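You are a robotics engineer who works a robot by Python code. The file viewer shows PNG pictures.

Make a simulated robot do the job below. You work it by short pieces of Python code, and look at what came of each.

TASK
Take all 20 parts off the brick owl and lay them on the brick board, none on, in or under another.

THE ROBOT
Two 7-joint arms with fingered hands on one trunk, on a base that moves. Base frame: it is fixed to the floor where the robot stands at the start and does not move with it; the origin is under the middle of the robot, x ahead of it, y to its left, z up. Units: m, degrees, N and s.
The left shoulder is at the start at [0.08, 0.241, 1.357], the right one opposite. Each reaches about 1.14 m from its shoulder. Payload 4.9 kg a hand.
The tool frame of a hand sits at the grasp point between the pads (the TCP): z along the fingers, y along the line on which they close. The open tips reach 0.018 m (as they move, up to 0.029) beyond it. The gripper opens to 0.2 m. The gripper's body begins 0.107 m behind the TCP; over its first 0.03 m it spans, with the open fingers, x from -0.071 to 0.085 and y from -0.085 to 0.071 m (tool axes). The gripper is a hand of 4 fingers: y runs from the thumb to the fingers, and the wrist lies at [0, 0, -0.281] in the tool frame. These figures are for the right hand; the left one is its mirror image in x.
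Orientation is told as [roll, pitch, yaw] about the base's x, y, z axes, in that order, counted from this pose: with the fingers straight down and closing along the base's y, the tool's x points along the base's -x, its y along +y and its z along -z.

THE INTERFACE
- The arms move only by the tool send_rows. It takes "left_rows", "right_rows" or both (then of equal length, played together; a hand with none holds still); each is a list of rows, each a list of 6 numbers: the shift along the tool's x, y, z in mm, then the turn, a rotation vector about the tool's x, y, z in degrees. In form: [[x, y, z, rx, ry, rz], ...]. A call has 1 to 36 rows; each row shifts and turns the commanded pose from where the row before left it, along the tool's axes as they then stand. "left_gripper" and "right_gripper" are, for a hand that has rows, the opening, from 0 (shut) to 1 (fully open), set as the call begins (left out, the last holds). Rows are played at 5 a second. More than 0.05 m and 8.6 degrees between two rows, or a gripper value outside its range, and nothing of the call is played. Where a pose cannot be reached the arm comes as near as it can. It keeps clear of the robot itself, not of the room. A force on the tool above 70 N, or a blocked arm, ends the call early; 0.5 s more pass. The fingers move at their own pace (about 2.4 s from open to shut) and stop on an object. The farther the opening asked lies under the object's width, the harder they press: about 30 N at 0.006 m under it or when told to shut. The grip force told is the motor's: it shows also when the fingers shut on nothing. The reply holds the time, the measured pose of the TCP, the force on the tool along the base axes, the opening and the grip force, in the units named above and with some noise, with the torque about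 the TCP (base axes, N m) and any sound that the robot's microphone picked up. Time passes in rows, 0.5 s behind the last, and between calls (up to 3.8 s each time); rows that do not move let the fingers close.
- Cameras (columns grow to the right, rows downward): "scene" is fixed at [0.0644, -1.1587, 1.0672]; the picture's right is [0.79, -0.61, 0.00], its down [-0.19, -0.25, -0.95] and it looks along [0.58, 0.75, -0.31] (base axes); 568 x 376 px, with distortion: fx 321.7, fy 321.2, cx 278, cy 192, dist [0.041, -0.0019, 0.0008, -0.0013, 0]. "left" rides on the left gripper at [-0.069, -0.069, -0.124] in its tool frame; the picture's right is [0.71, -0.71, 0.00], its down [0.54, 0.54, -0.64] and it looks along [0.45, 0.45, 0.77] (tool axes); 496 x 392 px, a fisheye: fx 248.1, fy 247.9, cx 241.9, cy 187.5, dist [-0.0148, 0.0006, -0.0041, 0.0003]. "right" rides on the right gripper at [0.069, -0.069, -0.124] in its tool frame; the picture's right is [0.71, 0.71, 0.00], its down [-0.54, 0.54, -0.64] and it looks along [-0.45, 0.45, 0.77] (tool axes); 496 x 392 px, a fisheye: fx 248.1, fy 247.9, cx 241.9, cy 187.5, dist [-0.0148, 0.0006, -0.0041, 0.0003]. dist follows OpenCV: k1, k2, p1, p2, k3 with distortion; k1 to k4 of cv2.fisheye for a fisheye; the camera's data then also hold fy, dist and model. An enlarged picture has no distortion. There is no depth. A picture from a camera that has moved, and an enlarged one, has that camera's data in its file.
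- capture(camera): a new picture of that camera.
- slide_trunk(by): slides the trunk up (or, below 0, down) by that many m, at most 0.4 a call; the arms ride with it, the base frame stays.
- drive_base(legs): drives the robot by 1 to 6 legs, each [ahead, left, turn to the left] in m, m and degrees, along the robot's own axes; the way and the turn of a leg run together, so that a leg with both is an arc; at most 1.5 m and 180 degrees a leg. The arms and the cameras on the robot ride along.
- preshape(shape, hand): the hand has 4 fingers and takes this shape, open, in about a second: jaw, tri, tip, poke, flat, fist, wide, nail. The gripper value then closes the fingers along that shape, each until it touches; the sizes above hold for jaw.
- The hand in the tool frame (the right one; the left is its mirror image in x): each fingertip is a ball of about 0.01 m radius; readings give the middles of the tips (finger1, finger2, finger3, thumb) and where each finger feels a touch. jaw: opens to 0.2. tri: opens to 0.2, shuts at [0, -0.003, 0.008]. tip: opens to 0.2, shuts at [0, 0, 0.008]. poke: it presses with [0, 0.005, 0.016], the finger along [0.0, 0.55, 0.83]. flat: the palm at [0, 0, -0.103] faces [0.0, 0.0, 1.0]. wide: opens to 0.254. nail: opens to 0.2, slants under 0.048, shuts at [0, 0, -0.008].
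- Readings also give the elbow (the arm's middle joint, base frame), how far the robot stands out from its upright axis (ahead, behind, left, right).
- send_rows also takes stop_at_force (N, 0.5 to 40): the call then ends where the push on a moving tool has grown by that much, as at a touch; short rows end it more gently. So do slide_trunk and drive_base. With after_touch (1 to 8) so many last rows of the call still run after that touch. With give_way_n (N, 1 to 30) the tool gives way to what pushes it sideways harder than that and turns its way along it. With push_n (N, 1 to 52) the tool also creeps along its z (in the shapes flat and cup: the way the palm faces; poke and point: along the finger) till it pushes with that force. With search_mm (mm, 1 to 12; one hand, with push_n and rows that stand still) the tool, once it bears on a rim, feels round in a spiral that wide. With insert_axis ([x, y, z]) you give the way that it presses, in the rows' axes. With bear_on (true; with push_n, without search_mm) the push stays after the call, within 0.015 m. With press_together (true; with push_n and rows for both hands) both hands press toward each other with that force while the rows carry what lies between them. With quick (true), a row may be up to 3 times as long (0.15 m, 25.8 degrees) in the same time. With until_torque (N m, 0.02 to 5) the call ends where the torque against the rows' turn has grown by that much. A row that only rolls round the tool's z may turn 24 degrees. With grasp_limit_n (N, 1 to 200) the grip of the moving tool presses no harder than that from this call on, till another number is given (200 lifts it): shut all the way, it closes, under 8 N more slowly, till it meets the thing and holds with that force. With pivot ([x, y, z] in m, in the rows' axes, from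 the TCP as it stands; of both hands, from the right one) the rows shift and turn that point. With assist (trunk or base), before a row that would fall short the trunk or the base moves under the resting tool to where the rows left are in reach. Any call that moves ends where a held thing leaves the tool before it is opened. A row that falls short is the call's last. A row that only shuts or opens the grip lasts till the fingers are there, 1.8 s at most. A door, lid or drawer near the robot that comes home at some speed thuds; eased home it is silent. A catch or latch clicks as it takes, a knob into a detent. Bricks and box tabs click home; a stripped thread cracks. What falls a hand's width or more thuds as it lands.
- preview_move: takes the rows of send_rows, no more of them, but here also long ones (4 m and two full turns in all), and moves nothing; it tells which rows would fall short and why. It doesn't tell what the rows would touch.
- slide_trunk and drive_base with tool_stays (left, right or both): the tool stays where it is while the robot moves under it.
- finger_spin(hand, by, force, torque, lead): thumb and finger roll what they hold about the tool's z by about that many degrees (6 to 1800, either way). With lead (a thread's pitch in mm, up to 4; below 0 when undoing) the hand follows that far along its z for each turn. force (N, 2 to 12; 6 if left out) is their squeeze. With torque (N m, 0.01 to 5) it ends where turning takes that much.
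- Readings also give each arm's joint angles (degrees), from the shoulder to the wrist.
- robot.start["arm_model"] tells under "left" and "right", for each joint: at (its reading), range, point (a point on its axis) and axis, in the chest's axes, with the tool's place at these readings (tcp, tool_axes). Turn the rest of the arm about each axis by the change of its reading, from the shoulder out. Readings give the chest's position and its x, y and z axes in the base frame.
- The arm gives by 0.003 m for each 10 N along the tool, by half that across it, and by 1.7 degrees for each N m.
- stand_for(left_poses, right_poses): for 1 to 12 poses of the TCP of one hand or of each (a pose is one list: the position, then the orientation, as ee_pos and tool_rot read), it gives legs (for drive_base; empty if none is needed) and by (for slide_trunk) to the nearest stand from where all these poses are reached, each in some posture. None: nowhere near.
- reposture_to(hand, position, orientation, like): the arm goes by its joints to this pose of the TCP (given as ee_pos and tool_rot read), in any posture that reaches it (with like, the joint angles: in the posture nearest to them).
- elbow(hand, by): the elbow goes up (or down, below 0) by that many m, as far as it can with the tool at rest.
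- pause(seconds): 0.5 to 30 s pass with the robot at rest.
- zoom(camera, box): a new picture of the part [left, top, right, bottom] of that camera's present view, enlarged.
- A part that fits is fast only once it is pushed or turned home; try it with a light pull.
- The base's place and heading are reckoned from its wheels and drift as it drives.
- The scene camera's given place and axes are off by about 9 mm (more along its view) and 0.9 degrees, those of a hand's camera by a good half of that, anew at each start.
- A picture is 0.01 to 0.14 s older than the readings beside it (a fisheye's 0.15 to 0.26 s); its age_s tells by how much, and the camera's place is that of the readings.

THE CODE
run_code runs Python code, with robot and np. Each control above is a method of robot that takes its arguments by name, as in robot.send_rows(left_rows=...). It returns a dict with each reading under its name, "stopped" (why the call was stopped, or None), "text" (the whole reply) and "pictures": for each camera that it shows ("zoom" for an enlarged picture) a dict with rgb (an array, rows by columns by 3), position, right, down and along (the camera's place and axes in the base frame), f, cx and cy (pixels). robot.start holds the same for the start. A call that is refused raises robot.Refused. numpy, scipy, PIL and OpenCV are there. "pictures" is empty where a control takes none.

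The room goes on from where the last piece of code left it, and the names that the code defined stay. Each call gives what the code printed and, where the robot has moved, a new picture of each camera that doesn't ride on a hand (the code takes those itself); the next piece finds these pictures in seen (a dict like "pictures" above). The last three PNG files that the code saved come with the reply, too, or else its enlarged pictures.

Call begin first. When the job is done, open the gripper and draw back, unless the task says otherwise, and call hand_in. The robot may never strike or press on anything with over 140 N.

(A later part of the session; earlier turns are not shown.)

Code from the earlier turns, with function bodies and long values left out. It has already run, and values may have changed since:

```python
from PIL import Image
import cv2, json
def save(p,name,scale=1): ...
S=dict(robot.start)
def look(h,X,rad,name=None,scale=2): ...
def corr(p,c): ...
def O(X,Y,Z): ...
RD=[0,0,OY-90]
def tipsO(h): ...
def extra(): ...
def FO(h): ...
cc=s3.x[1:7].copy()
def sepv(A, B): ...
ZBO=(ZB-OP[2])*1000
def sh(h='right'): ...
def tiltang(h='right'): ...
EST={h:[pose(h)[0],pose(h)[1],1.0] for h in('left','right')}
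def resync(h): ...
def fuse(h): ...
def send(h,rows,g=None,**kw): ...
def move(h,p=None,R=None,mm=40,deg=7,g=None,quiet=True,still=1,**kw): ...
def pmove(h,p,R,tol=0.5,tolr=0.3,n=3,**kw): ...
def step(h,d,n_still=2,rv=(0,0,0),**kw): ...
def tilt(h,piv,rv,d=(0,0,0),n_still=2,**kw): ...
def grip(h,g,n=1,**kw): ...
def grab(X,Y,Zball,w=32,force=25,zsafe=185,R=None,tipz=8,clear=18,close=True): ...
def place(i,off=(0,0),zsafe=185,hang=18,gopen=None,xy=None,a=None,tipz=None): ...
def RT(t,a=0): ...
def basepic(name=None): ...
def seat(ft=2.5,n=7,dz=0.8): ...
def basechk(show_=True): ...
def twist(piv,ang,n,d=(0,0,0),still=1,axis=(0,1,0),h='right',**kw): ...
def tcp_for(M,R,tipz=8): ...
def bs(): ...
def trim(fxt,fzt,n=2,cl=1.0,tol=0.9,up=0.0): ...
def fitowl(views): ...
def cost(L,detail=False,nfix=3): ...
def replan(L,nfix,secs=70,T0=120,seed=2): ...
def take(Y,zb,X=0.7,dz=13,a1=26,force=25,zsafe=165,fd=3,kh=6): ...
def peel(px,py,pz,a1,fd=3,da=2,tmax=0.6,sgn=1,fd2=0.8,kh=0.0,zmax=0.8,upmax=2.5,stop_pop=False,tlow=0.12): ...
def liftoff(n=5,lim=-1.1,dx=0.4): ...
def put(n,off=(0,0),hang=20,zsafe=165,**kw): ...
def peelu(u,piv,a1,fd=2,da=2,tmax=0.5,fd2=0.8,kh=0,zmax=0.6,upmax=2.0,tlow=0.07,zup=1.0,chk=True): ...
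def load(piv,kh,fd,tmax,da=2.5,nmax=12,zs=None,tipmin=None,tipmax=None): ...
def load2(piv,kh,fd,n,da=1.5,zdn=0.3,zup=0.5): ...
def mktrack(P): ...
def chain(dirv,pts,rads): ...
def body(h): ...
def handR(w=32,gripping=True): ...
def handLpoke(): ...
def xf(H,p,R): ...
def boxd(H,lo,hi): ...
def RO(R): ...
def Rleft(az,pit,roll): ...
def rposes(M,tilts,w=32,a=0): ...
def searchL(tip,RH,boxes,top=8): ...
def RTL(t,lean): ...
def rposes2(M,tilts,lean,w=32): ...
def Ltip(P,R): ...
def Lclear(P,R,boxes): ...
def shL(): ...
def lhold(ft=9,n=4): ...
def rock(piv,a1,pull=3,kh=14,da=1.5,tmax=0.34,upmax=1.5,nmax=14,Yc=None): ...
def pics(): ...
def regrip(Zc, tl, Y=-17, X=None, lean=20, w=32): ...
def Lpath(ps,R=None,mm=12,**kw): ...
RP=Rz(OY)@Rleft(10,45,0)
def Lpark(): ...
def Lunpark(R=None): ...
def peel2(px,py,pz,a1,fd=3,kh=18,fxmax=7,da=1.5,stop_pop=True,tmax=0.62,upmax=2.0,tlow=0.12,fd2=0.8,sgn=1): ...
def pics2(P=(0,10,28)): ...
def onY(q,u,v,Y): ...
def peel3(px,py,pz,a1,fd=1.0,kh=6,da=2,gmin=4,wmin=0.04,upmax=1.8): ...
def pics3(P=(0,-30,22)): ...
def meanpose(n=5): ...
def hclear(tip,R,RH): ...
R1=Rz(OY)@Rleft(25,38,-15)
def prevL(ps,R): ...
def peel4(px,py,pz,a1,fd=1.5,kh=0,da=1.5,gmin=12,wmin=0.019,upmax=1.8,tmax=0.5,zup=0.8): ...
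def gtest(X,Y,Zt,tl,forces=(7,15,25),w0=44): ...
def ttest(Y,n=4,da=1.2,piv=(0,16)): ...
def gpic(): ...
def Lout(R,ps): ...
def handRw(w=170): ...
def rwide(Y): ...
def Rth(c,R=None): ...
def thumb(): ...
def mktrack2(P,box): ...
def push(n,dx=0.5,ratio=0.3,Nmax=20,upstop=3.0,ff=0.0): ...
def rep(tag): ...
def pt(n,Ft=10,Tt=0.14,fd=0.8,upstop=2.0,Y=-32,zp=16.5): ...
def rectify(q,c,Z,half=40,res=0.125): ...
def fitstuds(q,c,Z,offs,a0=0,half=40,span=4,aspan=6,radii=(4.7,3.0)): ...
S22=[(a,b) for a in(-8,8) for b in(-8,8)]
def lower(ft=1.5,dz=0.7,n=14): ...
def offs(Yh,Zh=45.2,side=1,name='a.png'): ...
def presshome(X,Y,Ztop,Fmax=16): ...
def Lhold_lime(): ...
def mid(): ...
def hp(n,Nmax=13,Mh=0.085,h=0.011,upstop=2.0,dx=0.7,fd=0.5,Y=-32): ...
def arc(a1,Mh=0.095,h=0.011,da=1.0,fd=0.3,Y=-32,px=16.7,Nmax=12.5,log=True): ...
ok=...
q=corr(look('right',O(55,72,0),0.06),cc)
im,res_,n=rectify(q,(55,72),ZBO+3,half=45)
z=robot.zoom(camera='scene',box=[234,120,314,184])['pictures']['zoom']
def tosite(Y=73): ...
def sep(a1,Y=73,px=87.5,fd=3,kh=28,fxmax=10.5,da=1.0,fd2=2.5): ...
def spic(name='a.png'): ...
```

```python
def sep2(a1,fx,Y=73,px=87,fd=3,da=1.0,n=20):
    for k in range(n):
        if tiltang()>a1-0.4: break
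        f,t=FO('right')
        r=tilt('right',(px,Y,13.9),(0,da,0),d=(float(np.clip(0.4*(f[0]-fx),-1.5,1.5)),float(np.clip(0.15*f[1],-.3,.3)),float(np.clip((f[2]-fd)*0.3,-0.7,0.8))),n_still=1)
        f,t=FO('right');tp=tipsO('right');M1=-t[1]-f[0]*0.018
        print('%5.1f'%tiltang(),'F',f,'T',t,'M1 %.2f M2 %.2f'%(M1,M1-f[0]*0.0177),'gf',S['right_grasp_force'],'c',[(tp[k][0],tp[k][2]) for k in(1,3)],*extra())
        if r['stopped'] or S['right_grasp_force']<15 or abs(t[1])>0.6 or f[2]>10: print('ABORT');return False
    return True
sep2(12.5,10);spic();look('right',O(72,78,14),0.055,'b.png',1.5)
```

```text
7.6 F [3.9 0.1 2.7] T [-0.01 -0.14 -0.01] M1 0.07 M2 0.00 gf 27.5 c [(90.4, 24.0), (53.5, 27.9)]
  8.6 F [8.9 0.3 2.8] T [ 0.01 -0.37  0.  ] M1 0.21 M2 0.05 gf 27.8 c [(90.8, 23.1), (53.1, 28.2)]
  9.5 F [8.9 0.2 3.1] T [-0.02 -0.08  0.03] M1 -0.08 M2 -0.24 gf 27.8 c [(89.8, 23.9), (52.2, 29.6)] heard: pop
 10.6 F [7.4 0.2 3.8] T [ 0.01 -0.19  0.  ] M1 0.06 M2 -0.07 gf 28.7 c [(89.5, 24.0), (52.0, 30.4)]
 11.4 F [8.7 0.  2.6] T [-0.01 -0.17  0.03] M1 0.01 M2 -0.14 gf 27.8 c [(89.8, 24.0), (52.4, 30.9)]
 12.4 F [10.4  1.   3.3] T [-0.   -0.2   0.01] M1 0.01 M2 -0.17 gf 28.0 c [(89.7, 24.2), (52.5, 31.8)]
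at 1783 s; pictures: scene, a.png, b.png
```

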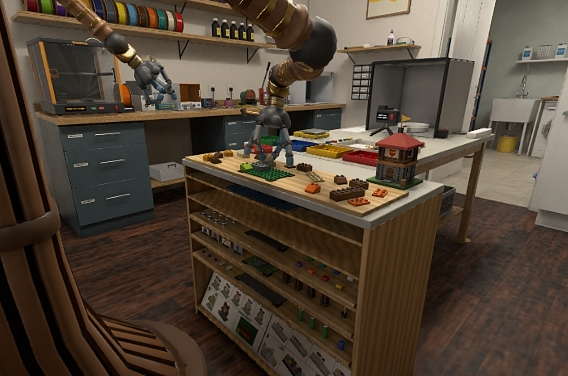

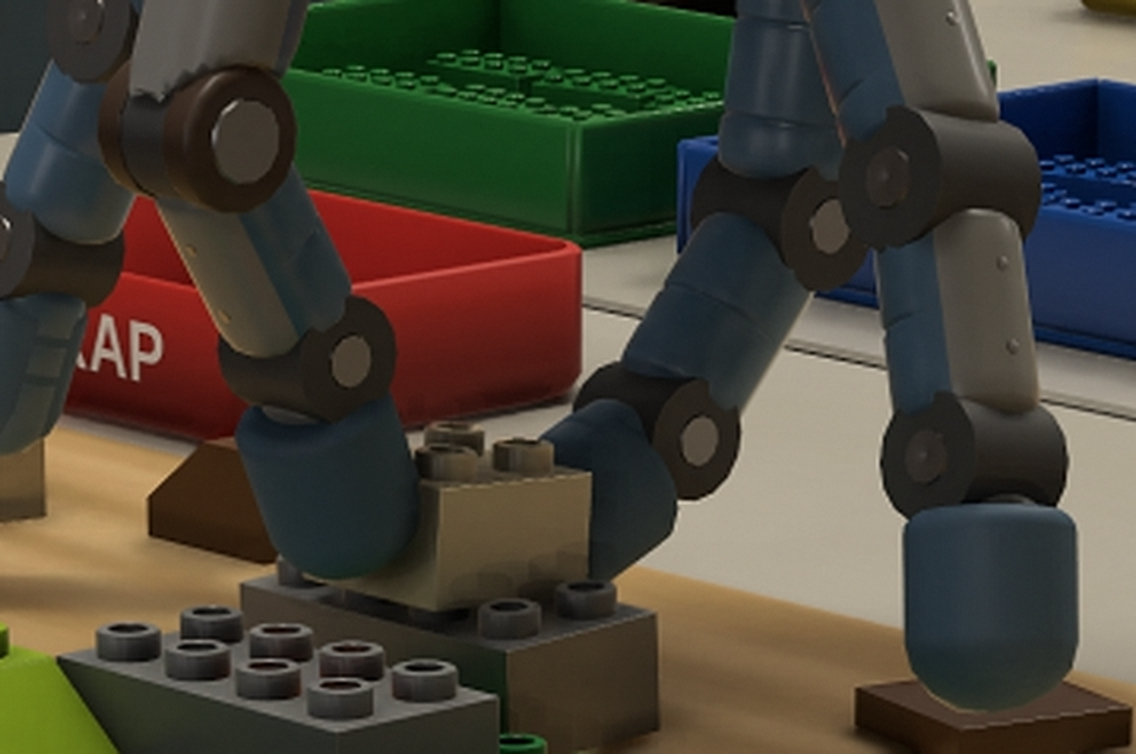

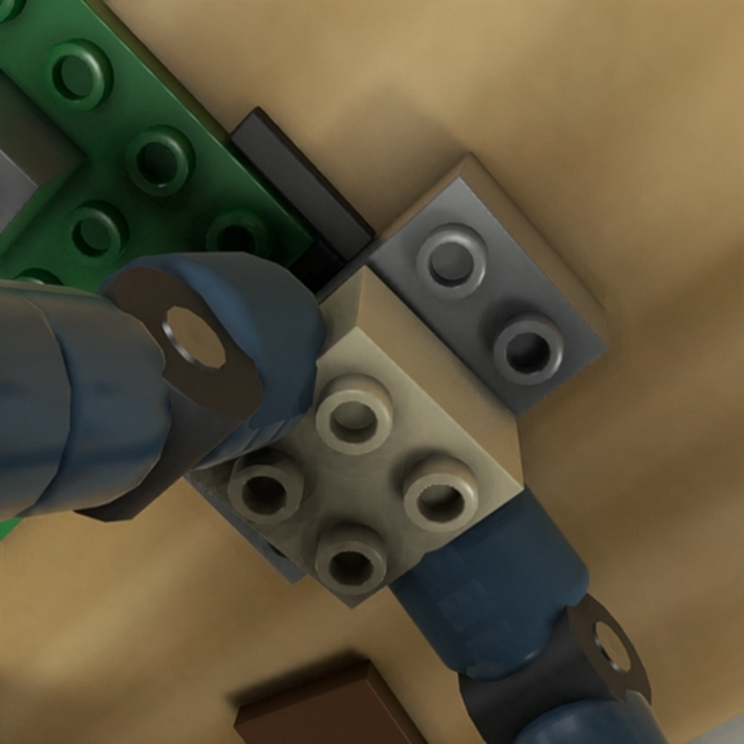

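```python
ok=sep2(17,5,fd=2.5,da=1.5)
if ok: ok=sep2(31,3.5,fd=2,da=2)
spic();look('right',O(72,78,14),0.055,'b.png',1.5)
```

```text
14.1 F [ 6.2 -1.3  4.3] T [ 0.   -0.07 -0.02] M1 -0.04 M2 -0.15 gf 28.3 c [(90.2, 23.7), (53.2, 32.4)]
 15.9 F [6.8 0.4 3. ] T [ 0.03 -0.17  0.01] M1 0.05 M2 -0.07 gf 27.9 c [(90.3, 23.7), (53.6, 33.6)]
 17.4 F [ 3.9 -0.6  1.6] T [ 0.01 -0.05  0.01] M1 -0.02 M2 -0.09 gf 28.1 c [(90.3, 23.2), (53.8, 34.0)]
 19.4 F [ 3.7 -0.  -0.3] T [-0.03 -0.07  0.05] M1 0.00 M2 -0.06 gf 27.7 c [(91.2, 23.8), (55.1, 35.9)]
 21.2 F [ 7.7 -0.1  3.1] T [ 0.02 -0.29  0.03] M1 0.15 M2 0.02 gf 28.1 c [(91.5, 22.6), (55.9, 35.8)]
 23.2 F [ 3.6 -1.2  1.3] T [-0.04 -0.17  0.05] M1 0.11 M2 0.04 gf 28.4 c [(93.5, 22.2), (58.3, 36.7)]
 25.5 F [ 3.  -0.6  2.6] T [-0.02 -0.12 -0.01] M1 0.07 M2 0.01 gf 27.5 c [(93.6, 22.0), (59.0, 37.8)]
 27.4 F [3.3 0.  1.7] T [-0.06 -0.08  0.03] M1 0.02 M2 -0.04 gf 28.1 c [(93.7, 22.0), (59.6, 39.0)]
 29.7 F [ 4.  -0.9  1.7] T [-0.01 -0.11 -0.02] M1 0.04 M2 -0.03 gf 27.9 c [(93.1, 21.5), (59.8, 39.8)]
 31.6 F [2.6 0.5 1.4] T [ 0.04 -0.03 -0.02] M1 -0.02 M2 -0.06 gf 28.1 c [(93.3, 23.3), (60.3, 41.3)]
at 1794 s; pictures: scene, a.png, b.png
```

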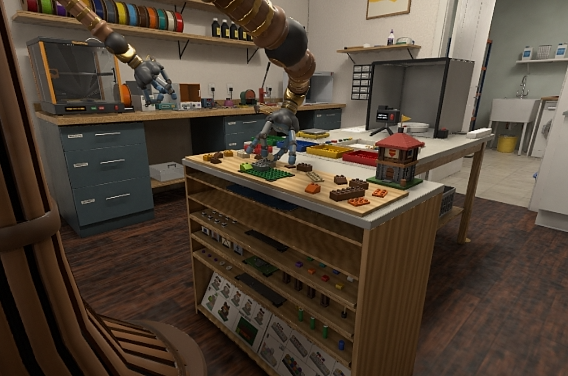

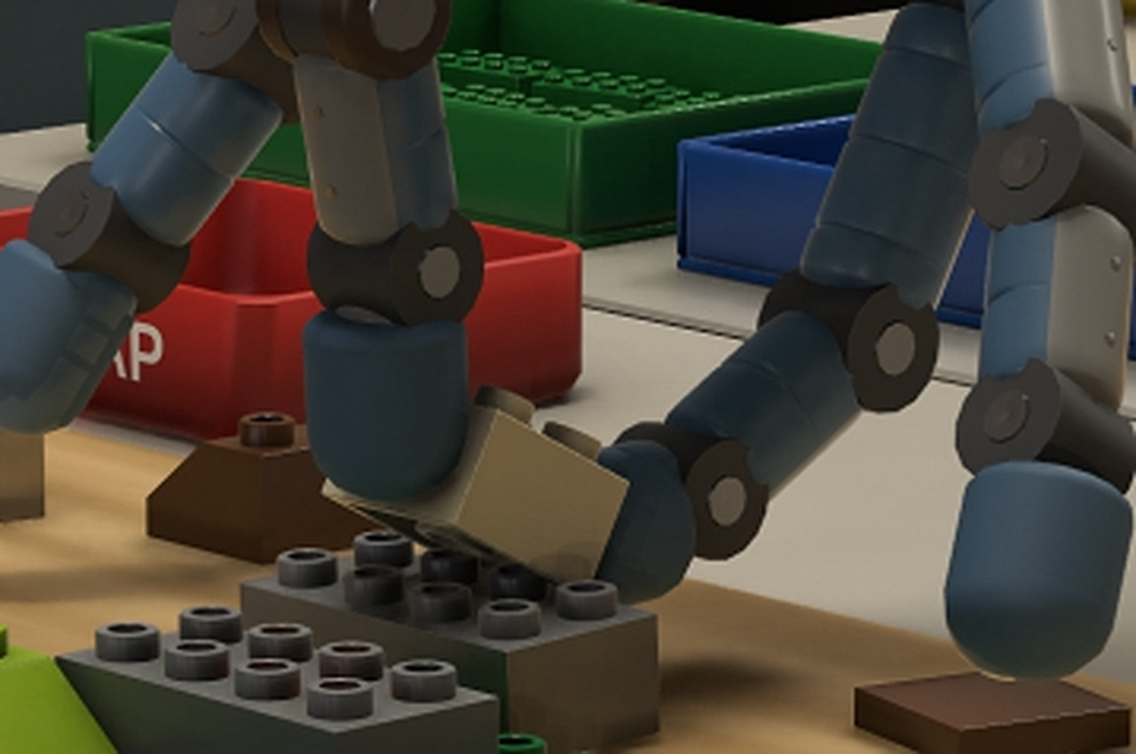

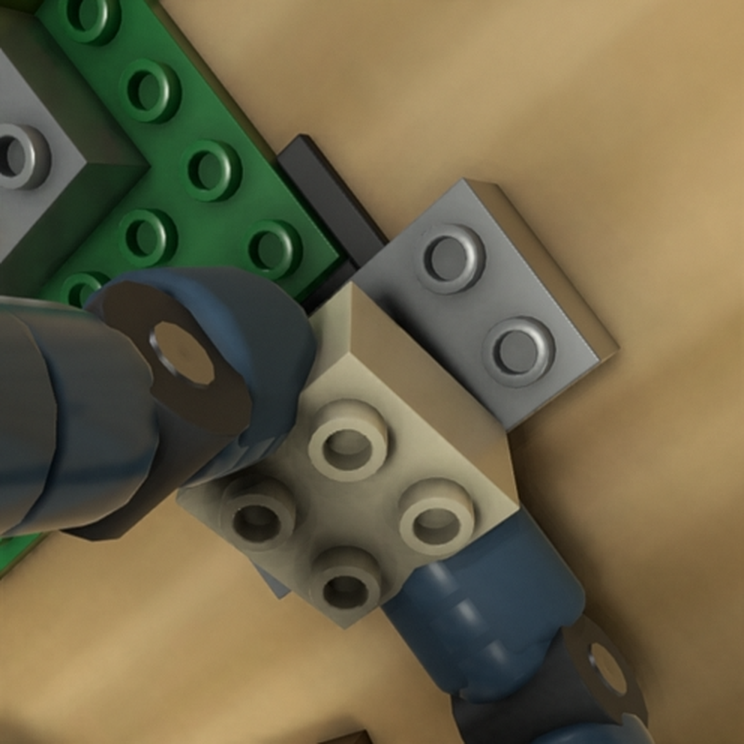

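```python
import inspect
rep('now');print(tiltang())
z=look('right',O(76,73,20),0.06,'b.png',1.5)
z=look('scene',O(76,73,20),0.06,'a.png',1.5)
```

```text
now Z 35.9 w 0.0283 gf 28.1 centres 37.5 [-0.0003, 0.0173, 0.0041] [0.0003, -0.0202, 0.0061] [] [2.6 0.5 1.4] []
31.599510742083567
at 1794 s; pictures: b.png, a.png
```

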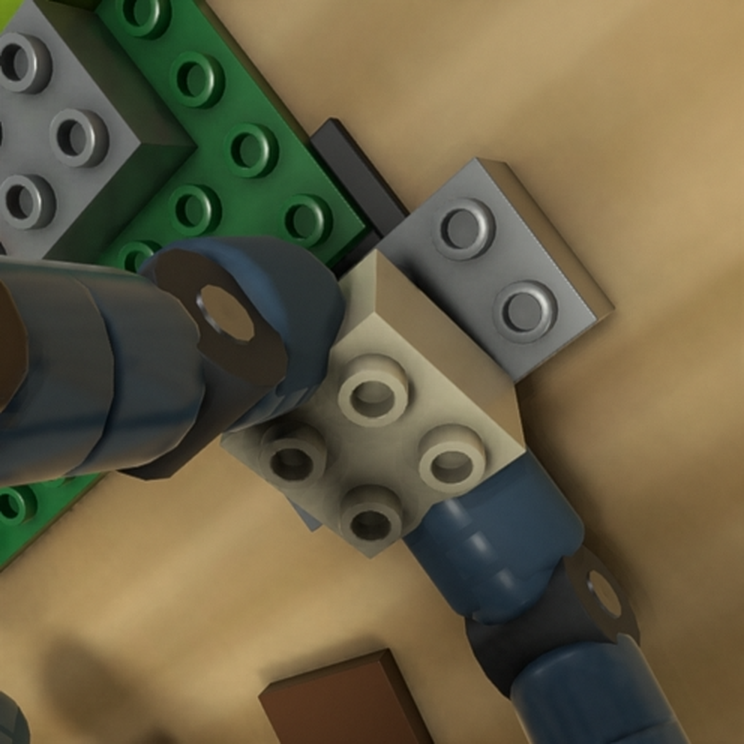

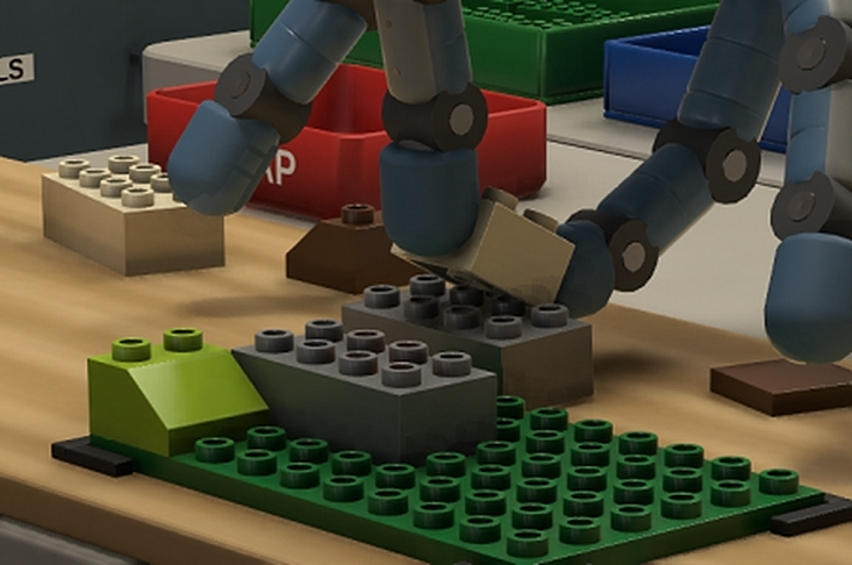

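```python
for i in range(6):
    step('right',[0.7,0,1.2],2);print(FO('right')[0],mid().round(1),S['right_grasp_force'],extra())
z=look('scene',O(76,73,20),0.06,'a.png',1.5)
```

```text
[ 0.5 -0.4 -0.2] [77.  71.9 32.8] 27.9 []
[-0.1  0.2  0.3] [78.6 72.6 33.8] 28.3 []
[-0.   0.9 -0.2] [79.2 72.  34.1] 27.7 []
[-0.1  0.3  0.5] [78.8 72.4 35.4] 27.4 []
[-0.  -0.1  0.3] [81.1 70.9 36.2] 27.9 []
[-0.2  0.3  0.1] [81.8 72.3 36.5] 27.9 []
at 1799 s; pictures: scene, a.png
```

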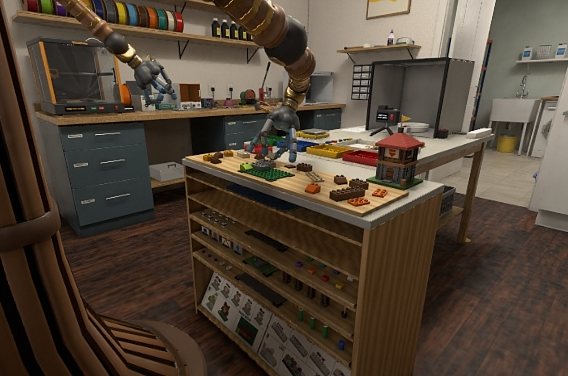

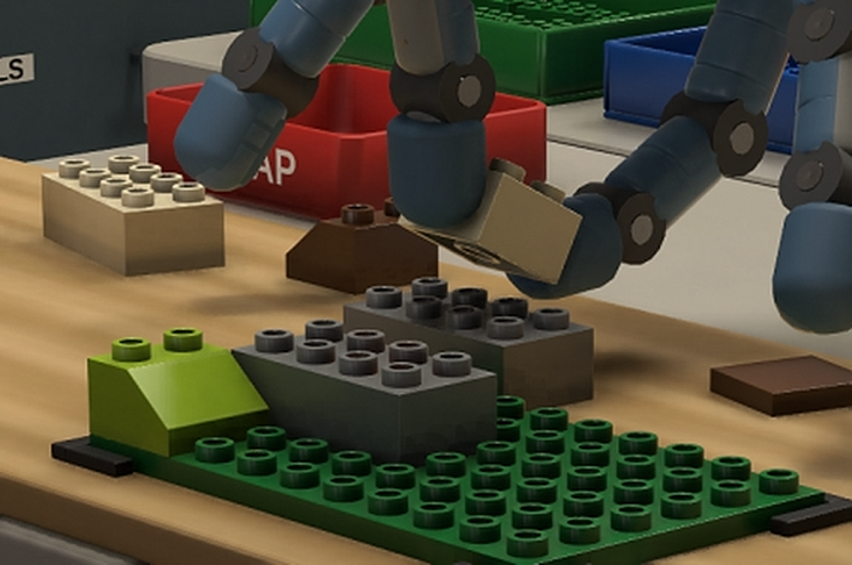

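```python
c=mid();move('right',EST['right'][0]+np.array([0,0,0.035]),None,mm=8)
R5=RT(5)
move('right',tcp_for((40,50,75),R5),R5,mm=10,deg=4,still=2);pmove('right',tcp_for((40,50,75),R5),R5,n=2)
rep('lev');print(mid(),tiltang())
z=look('right',O(40,50,75),0.05,'b.png',1.5)
z=look('scene',O(40,50,65),0.05,'a.png',1.5)
```

```text
lev Z 82.9 w 0.0282 gf 28.4 centres 38.6 [-0.0003, 0.0184, 0.0054] [0.0003, -0.0202, 0.0061] [[-0.0003, 0.0134, 0.0046], [-0.0002, -0.0174, 0.0064]] [-0.  0. -0.] []
[38.65 50.95 77.3 ] 5.200817013434062
at 1803 s; pictures: scene, b.png, a.png
```

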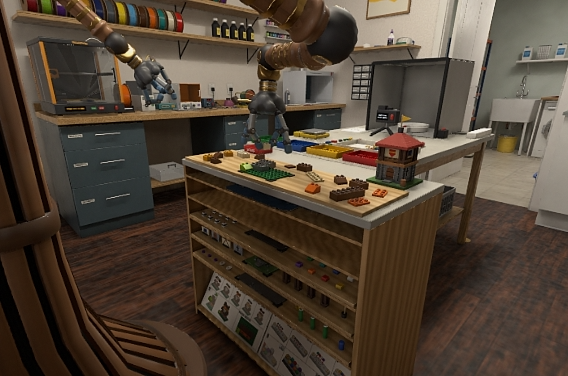

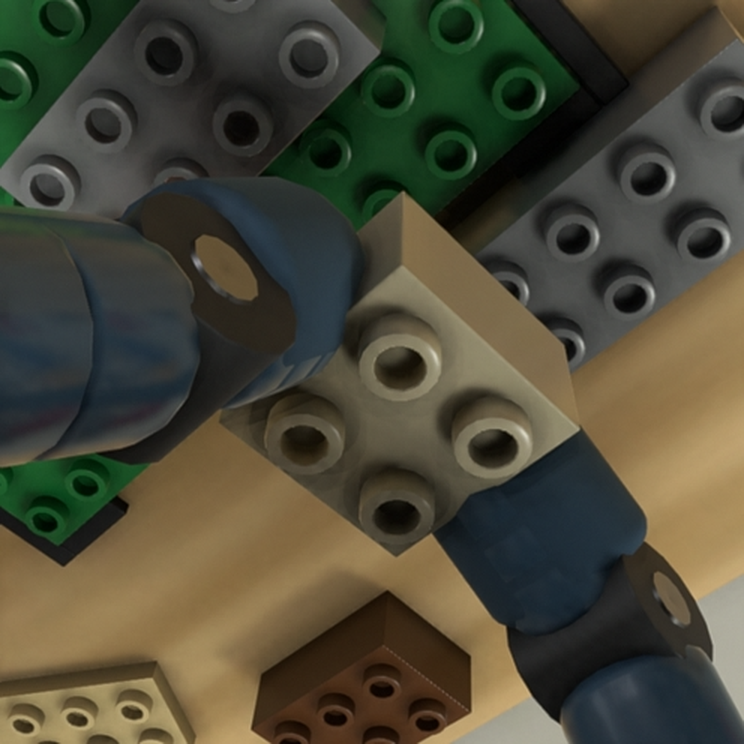

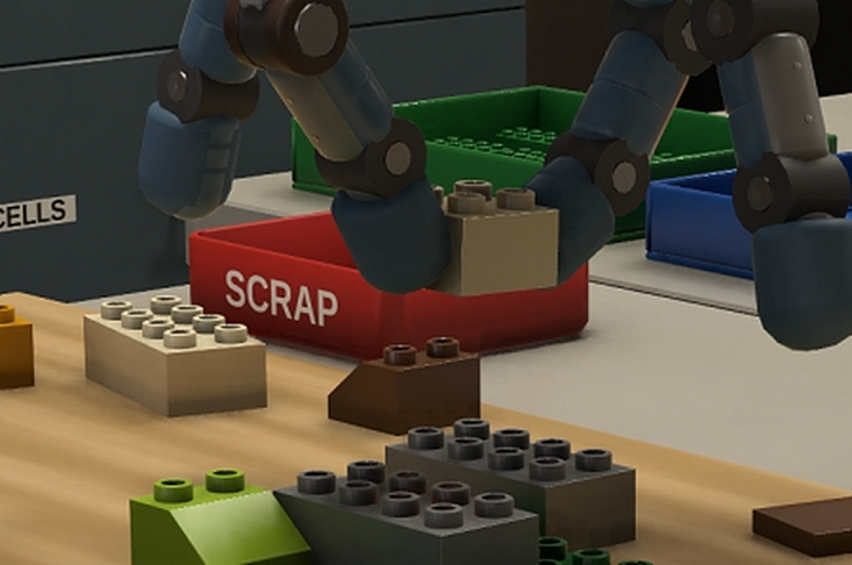

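```python
q=corr(look('right',O(40,55,80),0.05),cc)
for Z in(86,88,90):
    ph,im=fitstuds(q,(40,50),Z,S22);print(Z,ph)
move('right',tcp_for((1,31.5,52),R5),R5,mm=8,still=2);pmove('right',tcp_for((1,31.5,44),R5),R5,n=3,tol=0.4,mm=4)
rep('above');print(mid())
q=corr(look('right',O(0,42,40),0.05,'b.png',1.5),cc)
for Z in(55,57,59):
    ph,im=fitstuds(q,(0,32),Z,S22);print(Z,ph)
z=look('scene',O(0,32,30),0.05,'a.png',1.5)
```

```text
86 [41.45 48.28  0.5 ]
88 [40.46 49.28  0.46]
90 [39.48 50.28  0.42]
above Z 52.2 w 0.0282 gf 27.9 centres 38.6 [-0.0003, 0.0184, 0.0054] [0.0003, -0.0202, 0.0061] [[0.0005, 0.0136, 0.0058], [-0.0005, -0.0172, 0.0053]] [ 0.  -0.1 -0.4] []
[ 0.15 31.35 46.55]
55 [ 3.23 29.43  0.92]
57 [ 2.25 30.4   0.89]
59 [ 1.28 31.42  0.97]
at 1806 s; pictures: scene, b.png, a.png
```

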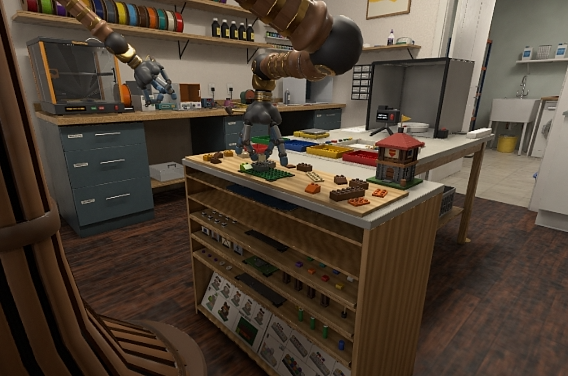

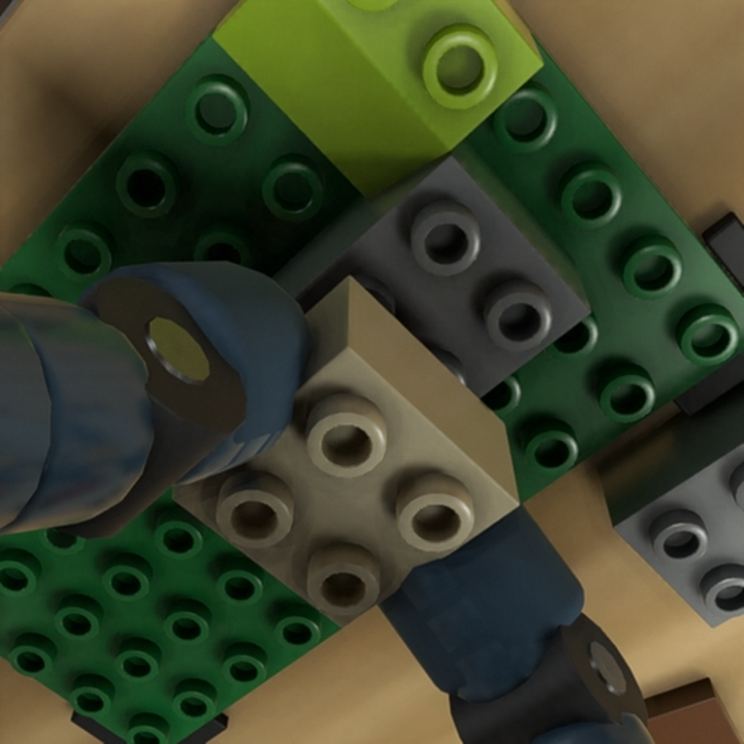

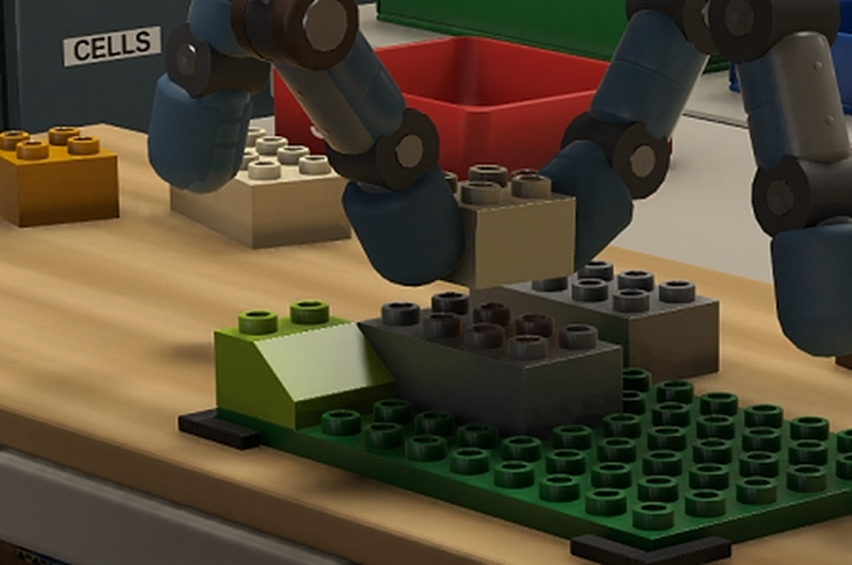

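```python
pmove('right',tcp_for((1,31.5,37),R5),R5,n=2,tol=0.4,mm=3)
lower(1.5,0.7,16);print(mid())
ph,pg=offs(32,45.2,0,'b.png')
z=look('scene',O(0,32,25),0.05,'a.png',1.5)
```

```text
touch Z 40.9 w 0.0283 gf 27.8 centres 36.7 [-0.0001, 0.0165, 0.0049] [0.0003, -0.0202, 0.0061] [[-0.0001, 0.014, 0.0052], [0.0001, -0.016, 0.0056]] [-0.5  0.   2.5] []
[-0.6  31.35 35.6 ]
handle [ 1.81 31.82  0.2 ] grey [ 1.89 33.02  0.1 ]
at 1812 s; pictures: scene, b.png, a.png
```

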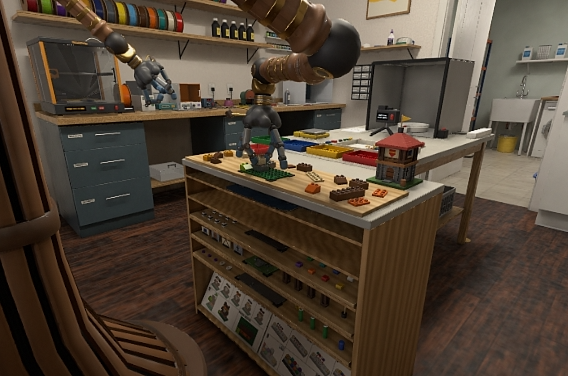

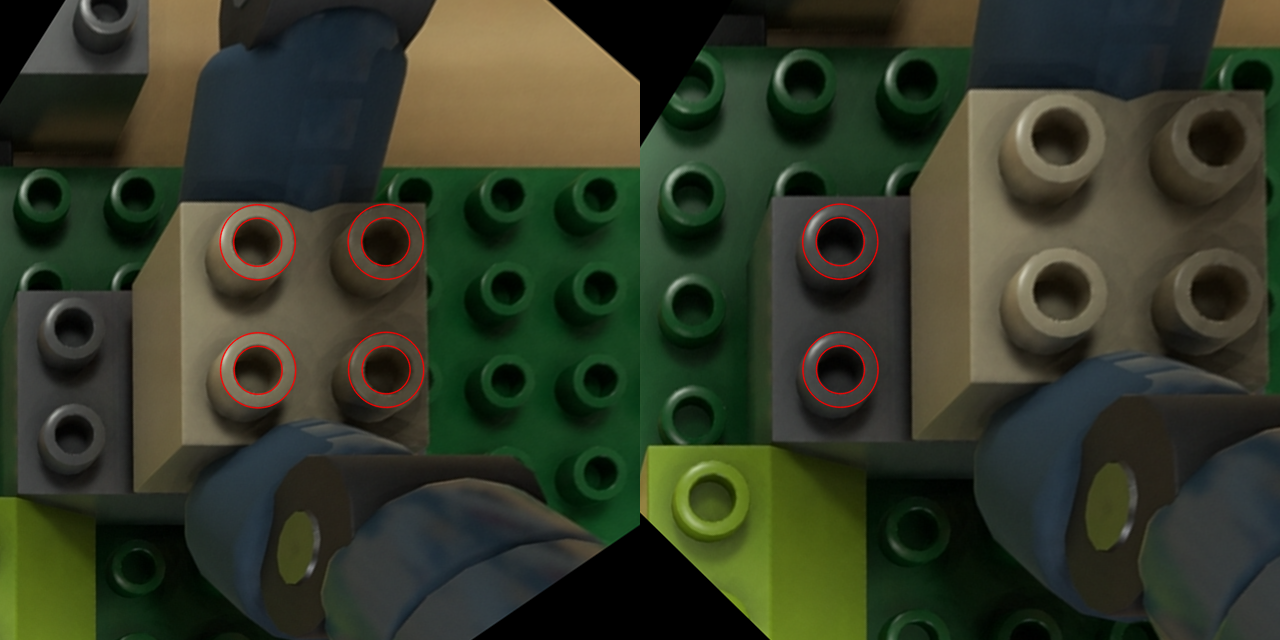

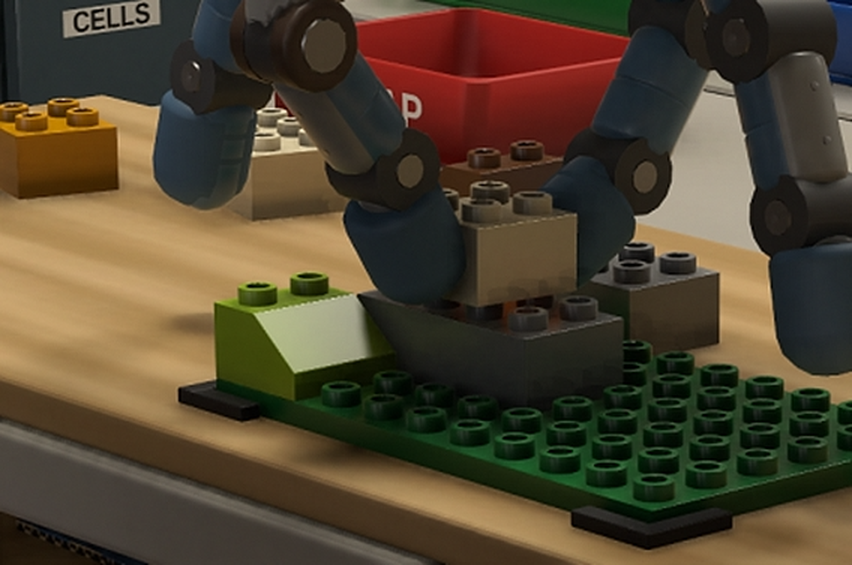

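```python
step('right',[0,0,1.2],1);step('right',[0,0.9,0],2);lower(2.0,0.5,8);print(mid())
ph,pg=offs(32,45.2,0,'b.png')
```

```text
touch Z 40.0 w 0.0283 gf 27.5 centres 37.2 [-0.0001, 0.017, 0.0045] [0.0003, -0.0202, 0.0061] [[0.0002, 0.0136, 0.0044], [-0.0004, -0.017, 0.0062]] [-1.1 -0.6  5.6] []
[-0.25 31.85 34.85]
handle [ 1.86 30.4  -0.28] grey [ 1.96 31.16  0.25]
at 1816 s; pictures: scene, b.png
```

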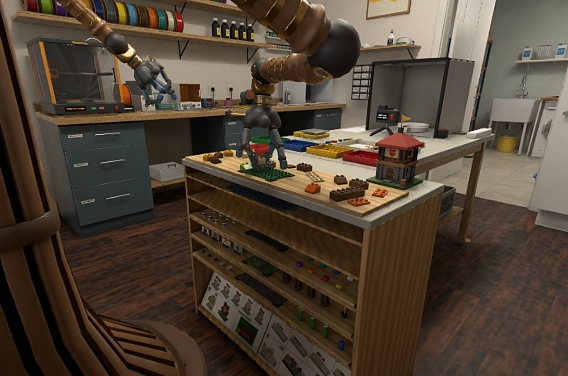

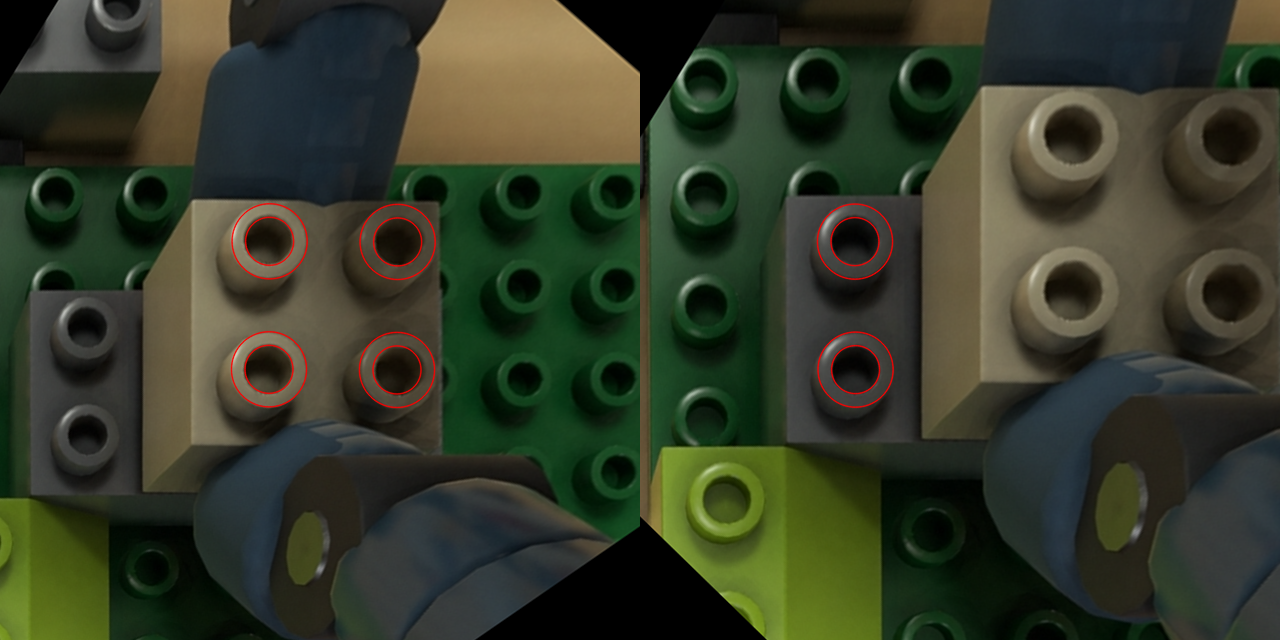

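```python
step('right',[0,0.3,0.4],2);print(FO('right'))
grip('right',50/200,4);print(S['right_grip_width'],extra())
move('right',O(1,31.5,78),RD,mm=6,still=2)
ph,pg=offs(32,45.2,0,'b.png')
z=look('scene',O(0,32,25),0.05,'a.png',1.5)
```

```text
(array([-1.3, -0.8,  5.3]), array([ 0.02, -0.02, -0.01]))
0.0491 []
handle [ 0.92 31.98 -0.7 ] grey [ 2.01 32.26  0.22]
at 1821 s; pictures: scene, b.png, a.png
```

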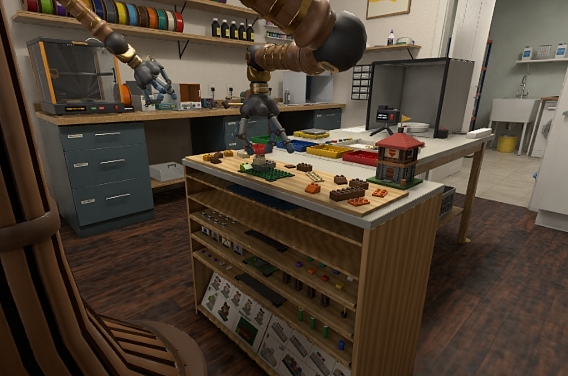

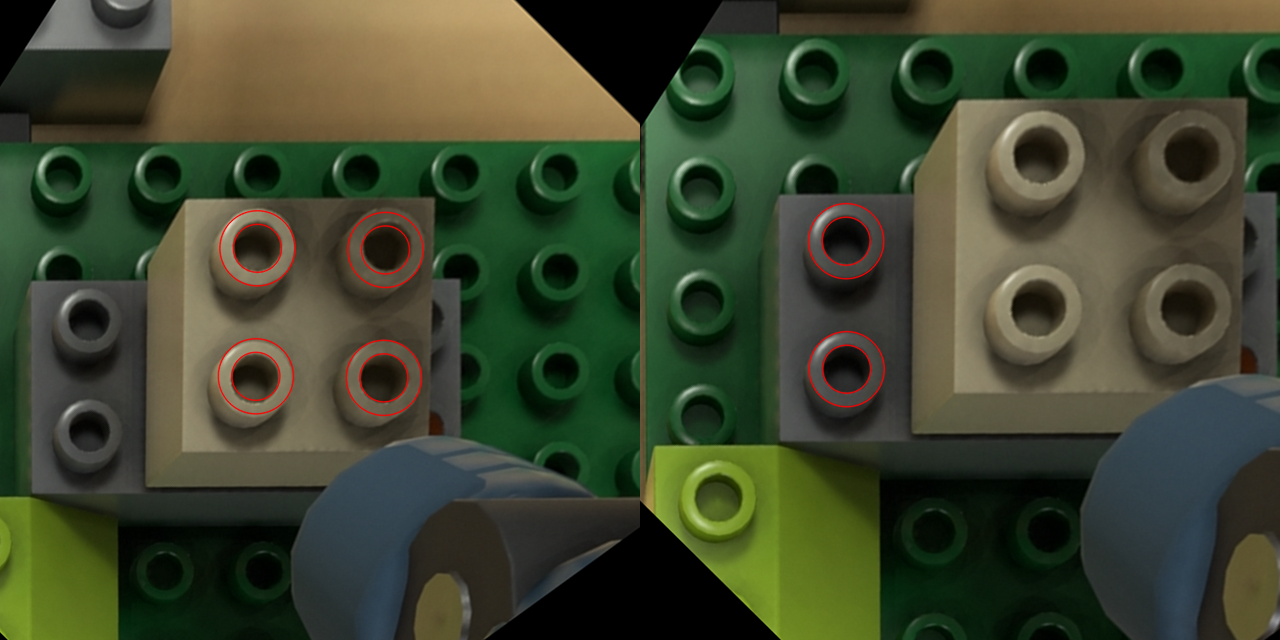

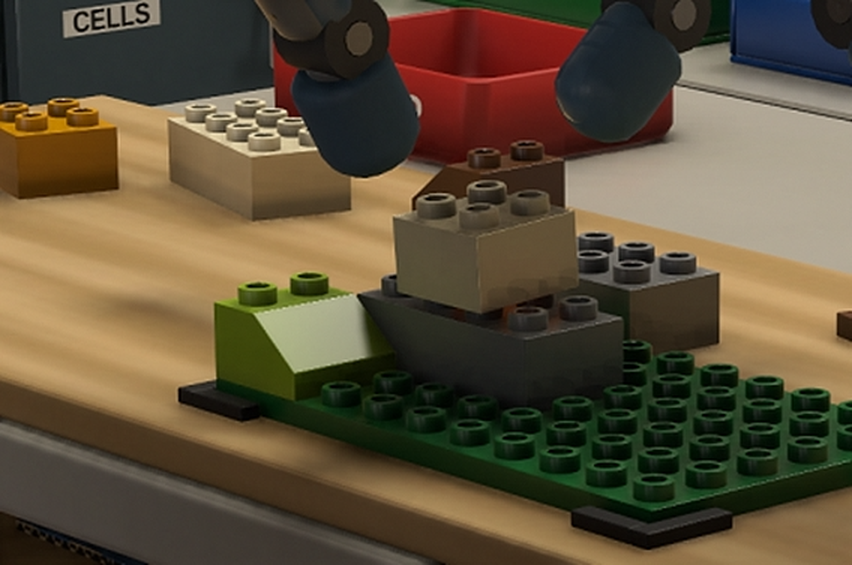

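```python
grip('right',6/200,4);print(S['right_grip_width'])
presshome(1.8,31.8,45)
move('right',O(1,31.5,85),RD,mm=6,still=2)
ph,pg=offs(32,41.8,0,'b.png')
z=look('scene',O(0,32,25),0.05,'a.png',1.5)
```

```text
0.0056
67.7 [ 0.3 -0.1  0.1] []
66.8 [-0.3 -0.2  0.4] []
65.4 [-0.6 -0.5  1.2] []
64.9 [-0.3 -0.6  1.4] []
64.7 [-0.3 -0.5  3.6] []
64.2 [ 0.1 -1.1  5. ] []
64.1 [-0.9  1.1  3.9] []
63.0 [-2.  -0.6  7.1] []
61.9 [-3.3  0.4  6.9] []
63.7 [-3.3 -0.5  8.7] []
63.6 [-3.1 -1.  11.5] []
63.5 [-3.1  1.  14.5] []
63.3 [-4.8  0.2 15.9] []
61.8 [-4.  -0.7 17.7] []
(array([-3.3, -1. , 18. ]), array([-0.14,  0.31,  0.  ])) []
handle [ 0.88 31.92  2.92] grey [ 2.44 31.77  0.03]
at 1835 s; pictures: scene, b.png, a.png
```

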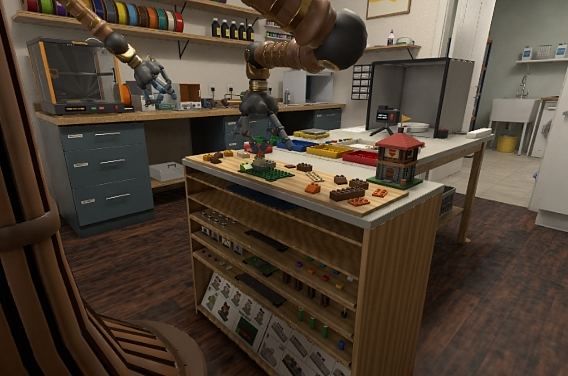

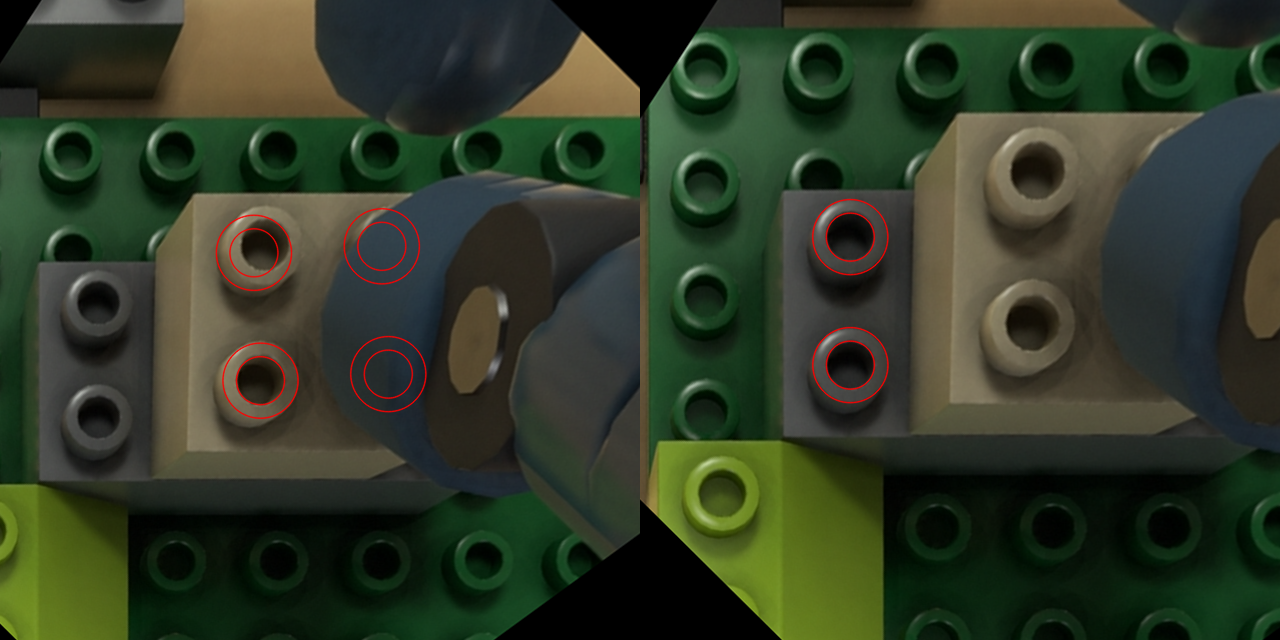

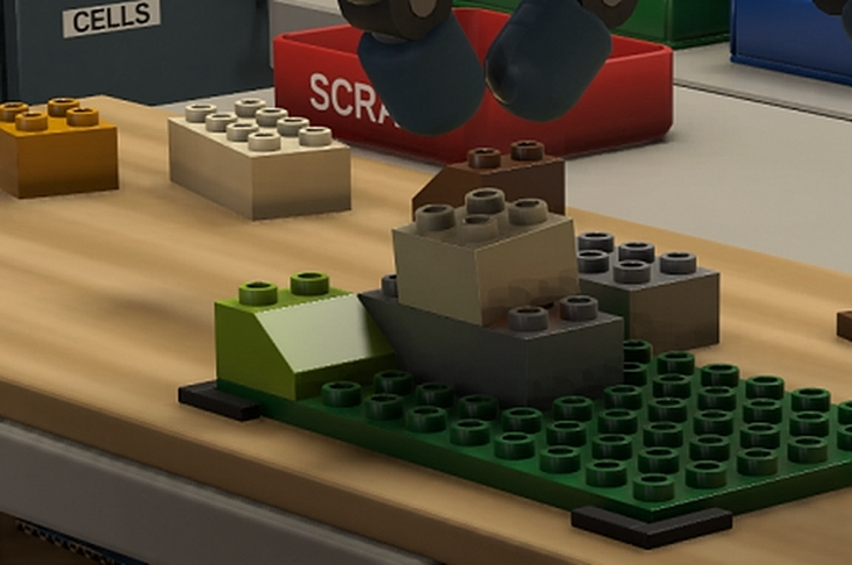

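```python
presshome(18,31.8,45,Fmax=14)
move('right',O(1,31.5,85),RD,mm=6,still=2)
ph,pg=offs(32,41.8,0,'b.png')
z=look('scene',O(0,32,25),0.05,'a.png',1.5)
```

```text
68.1 [-0.5  0.6 -0.3] []
67.5 [-0.5  0.1  0. ] []
65.9 [0.8 0.1 0.8] []
64.0 [-0.1  0.5 -0.2] []
63.8 [ 0.7 -0.5  1.4] []
63.7 [-1.2  0.5  2.2] []
62.9 [-0.1  0.6  5.7] []
62.3 [ 0.1 -2.6  6.9] []
62.3 [ 0.4 -1.8  7.4] []
62.8 [ 1.8 -1.2 10.2] []
61.5 [ 1.2 -0.2 11.3] ['heard: click']
(array([ 2.4,  0.5, 11.1]), array([-0.01,  0.09,  0.03])) []
handle [ 0.2  32.27  0.  ] grey [ 0.19 32.56  0.09]
at 1846 s; pictures: scene, b.png, a.png
```

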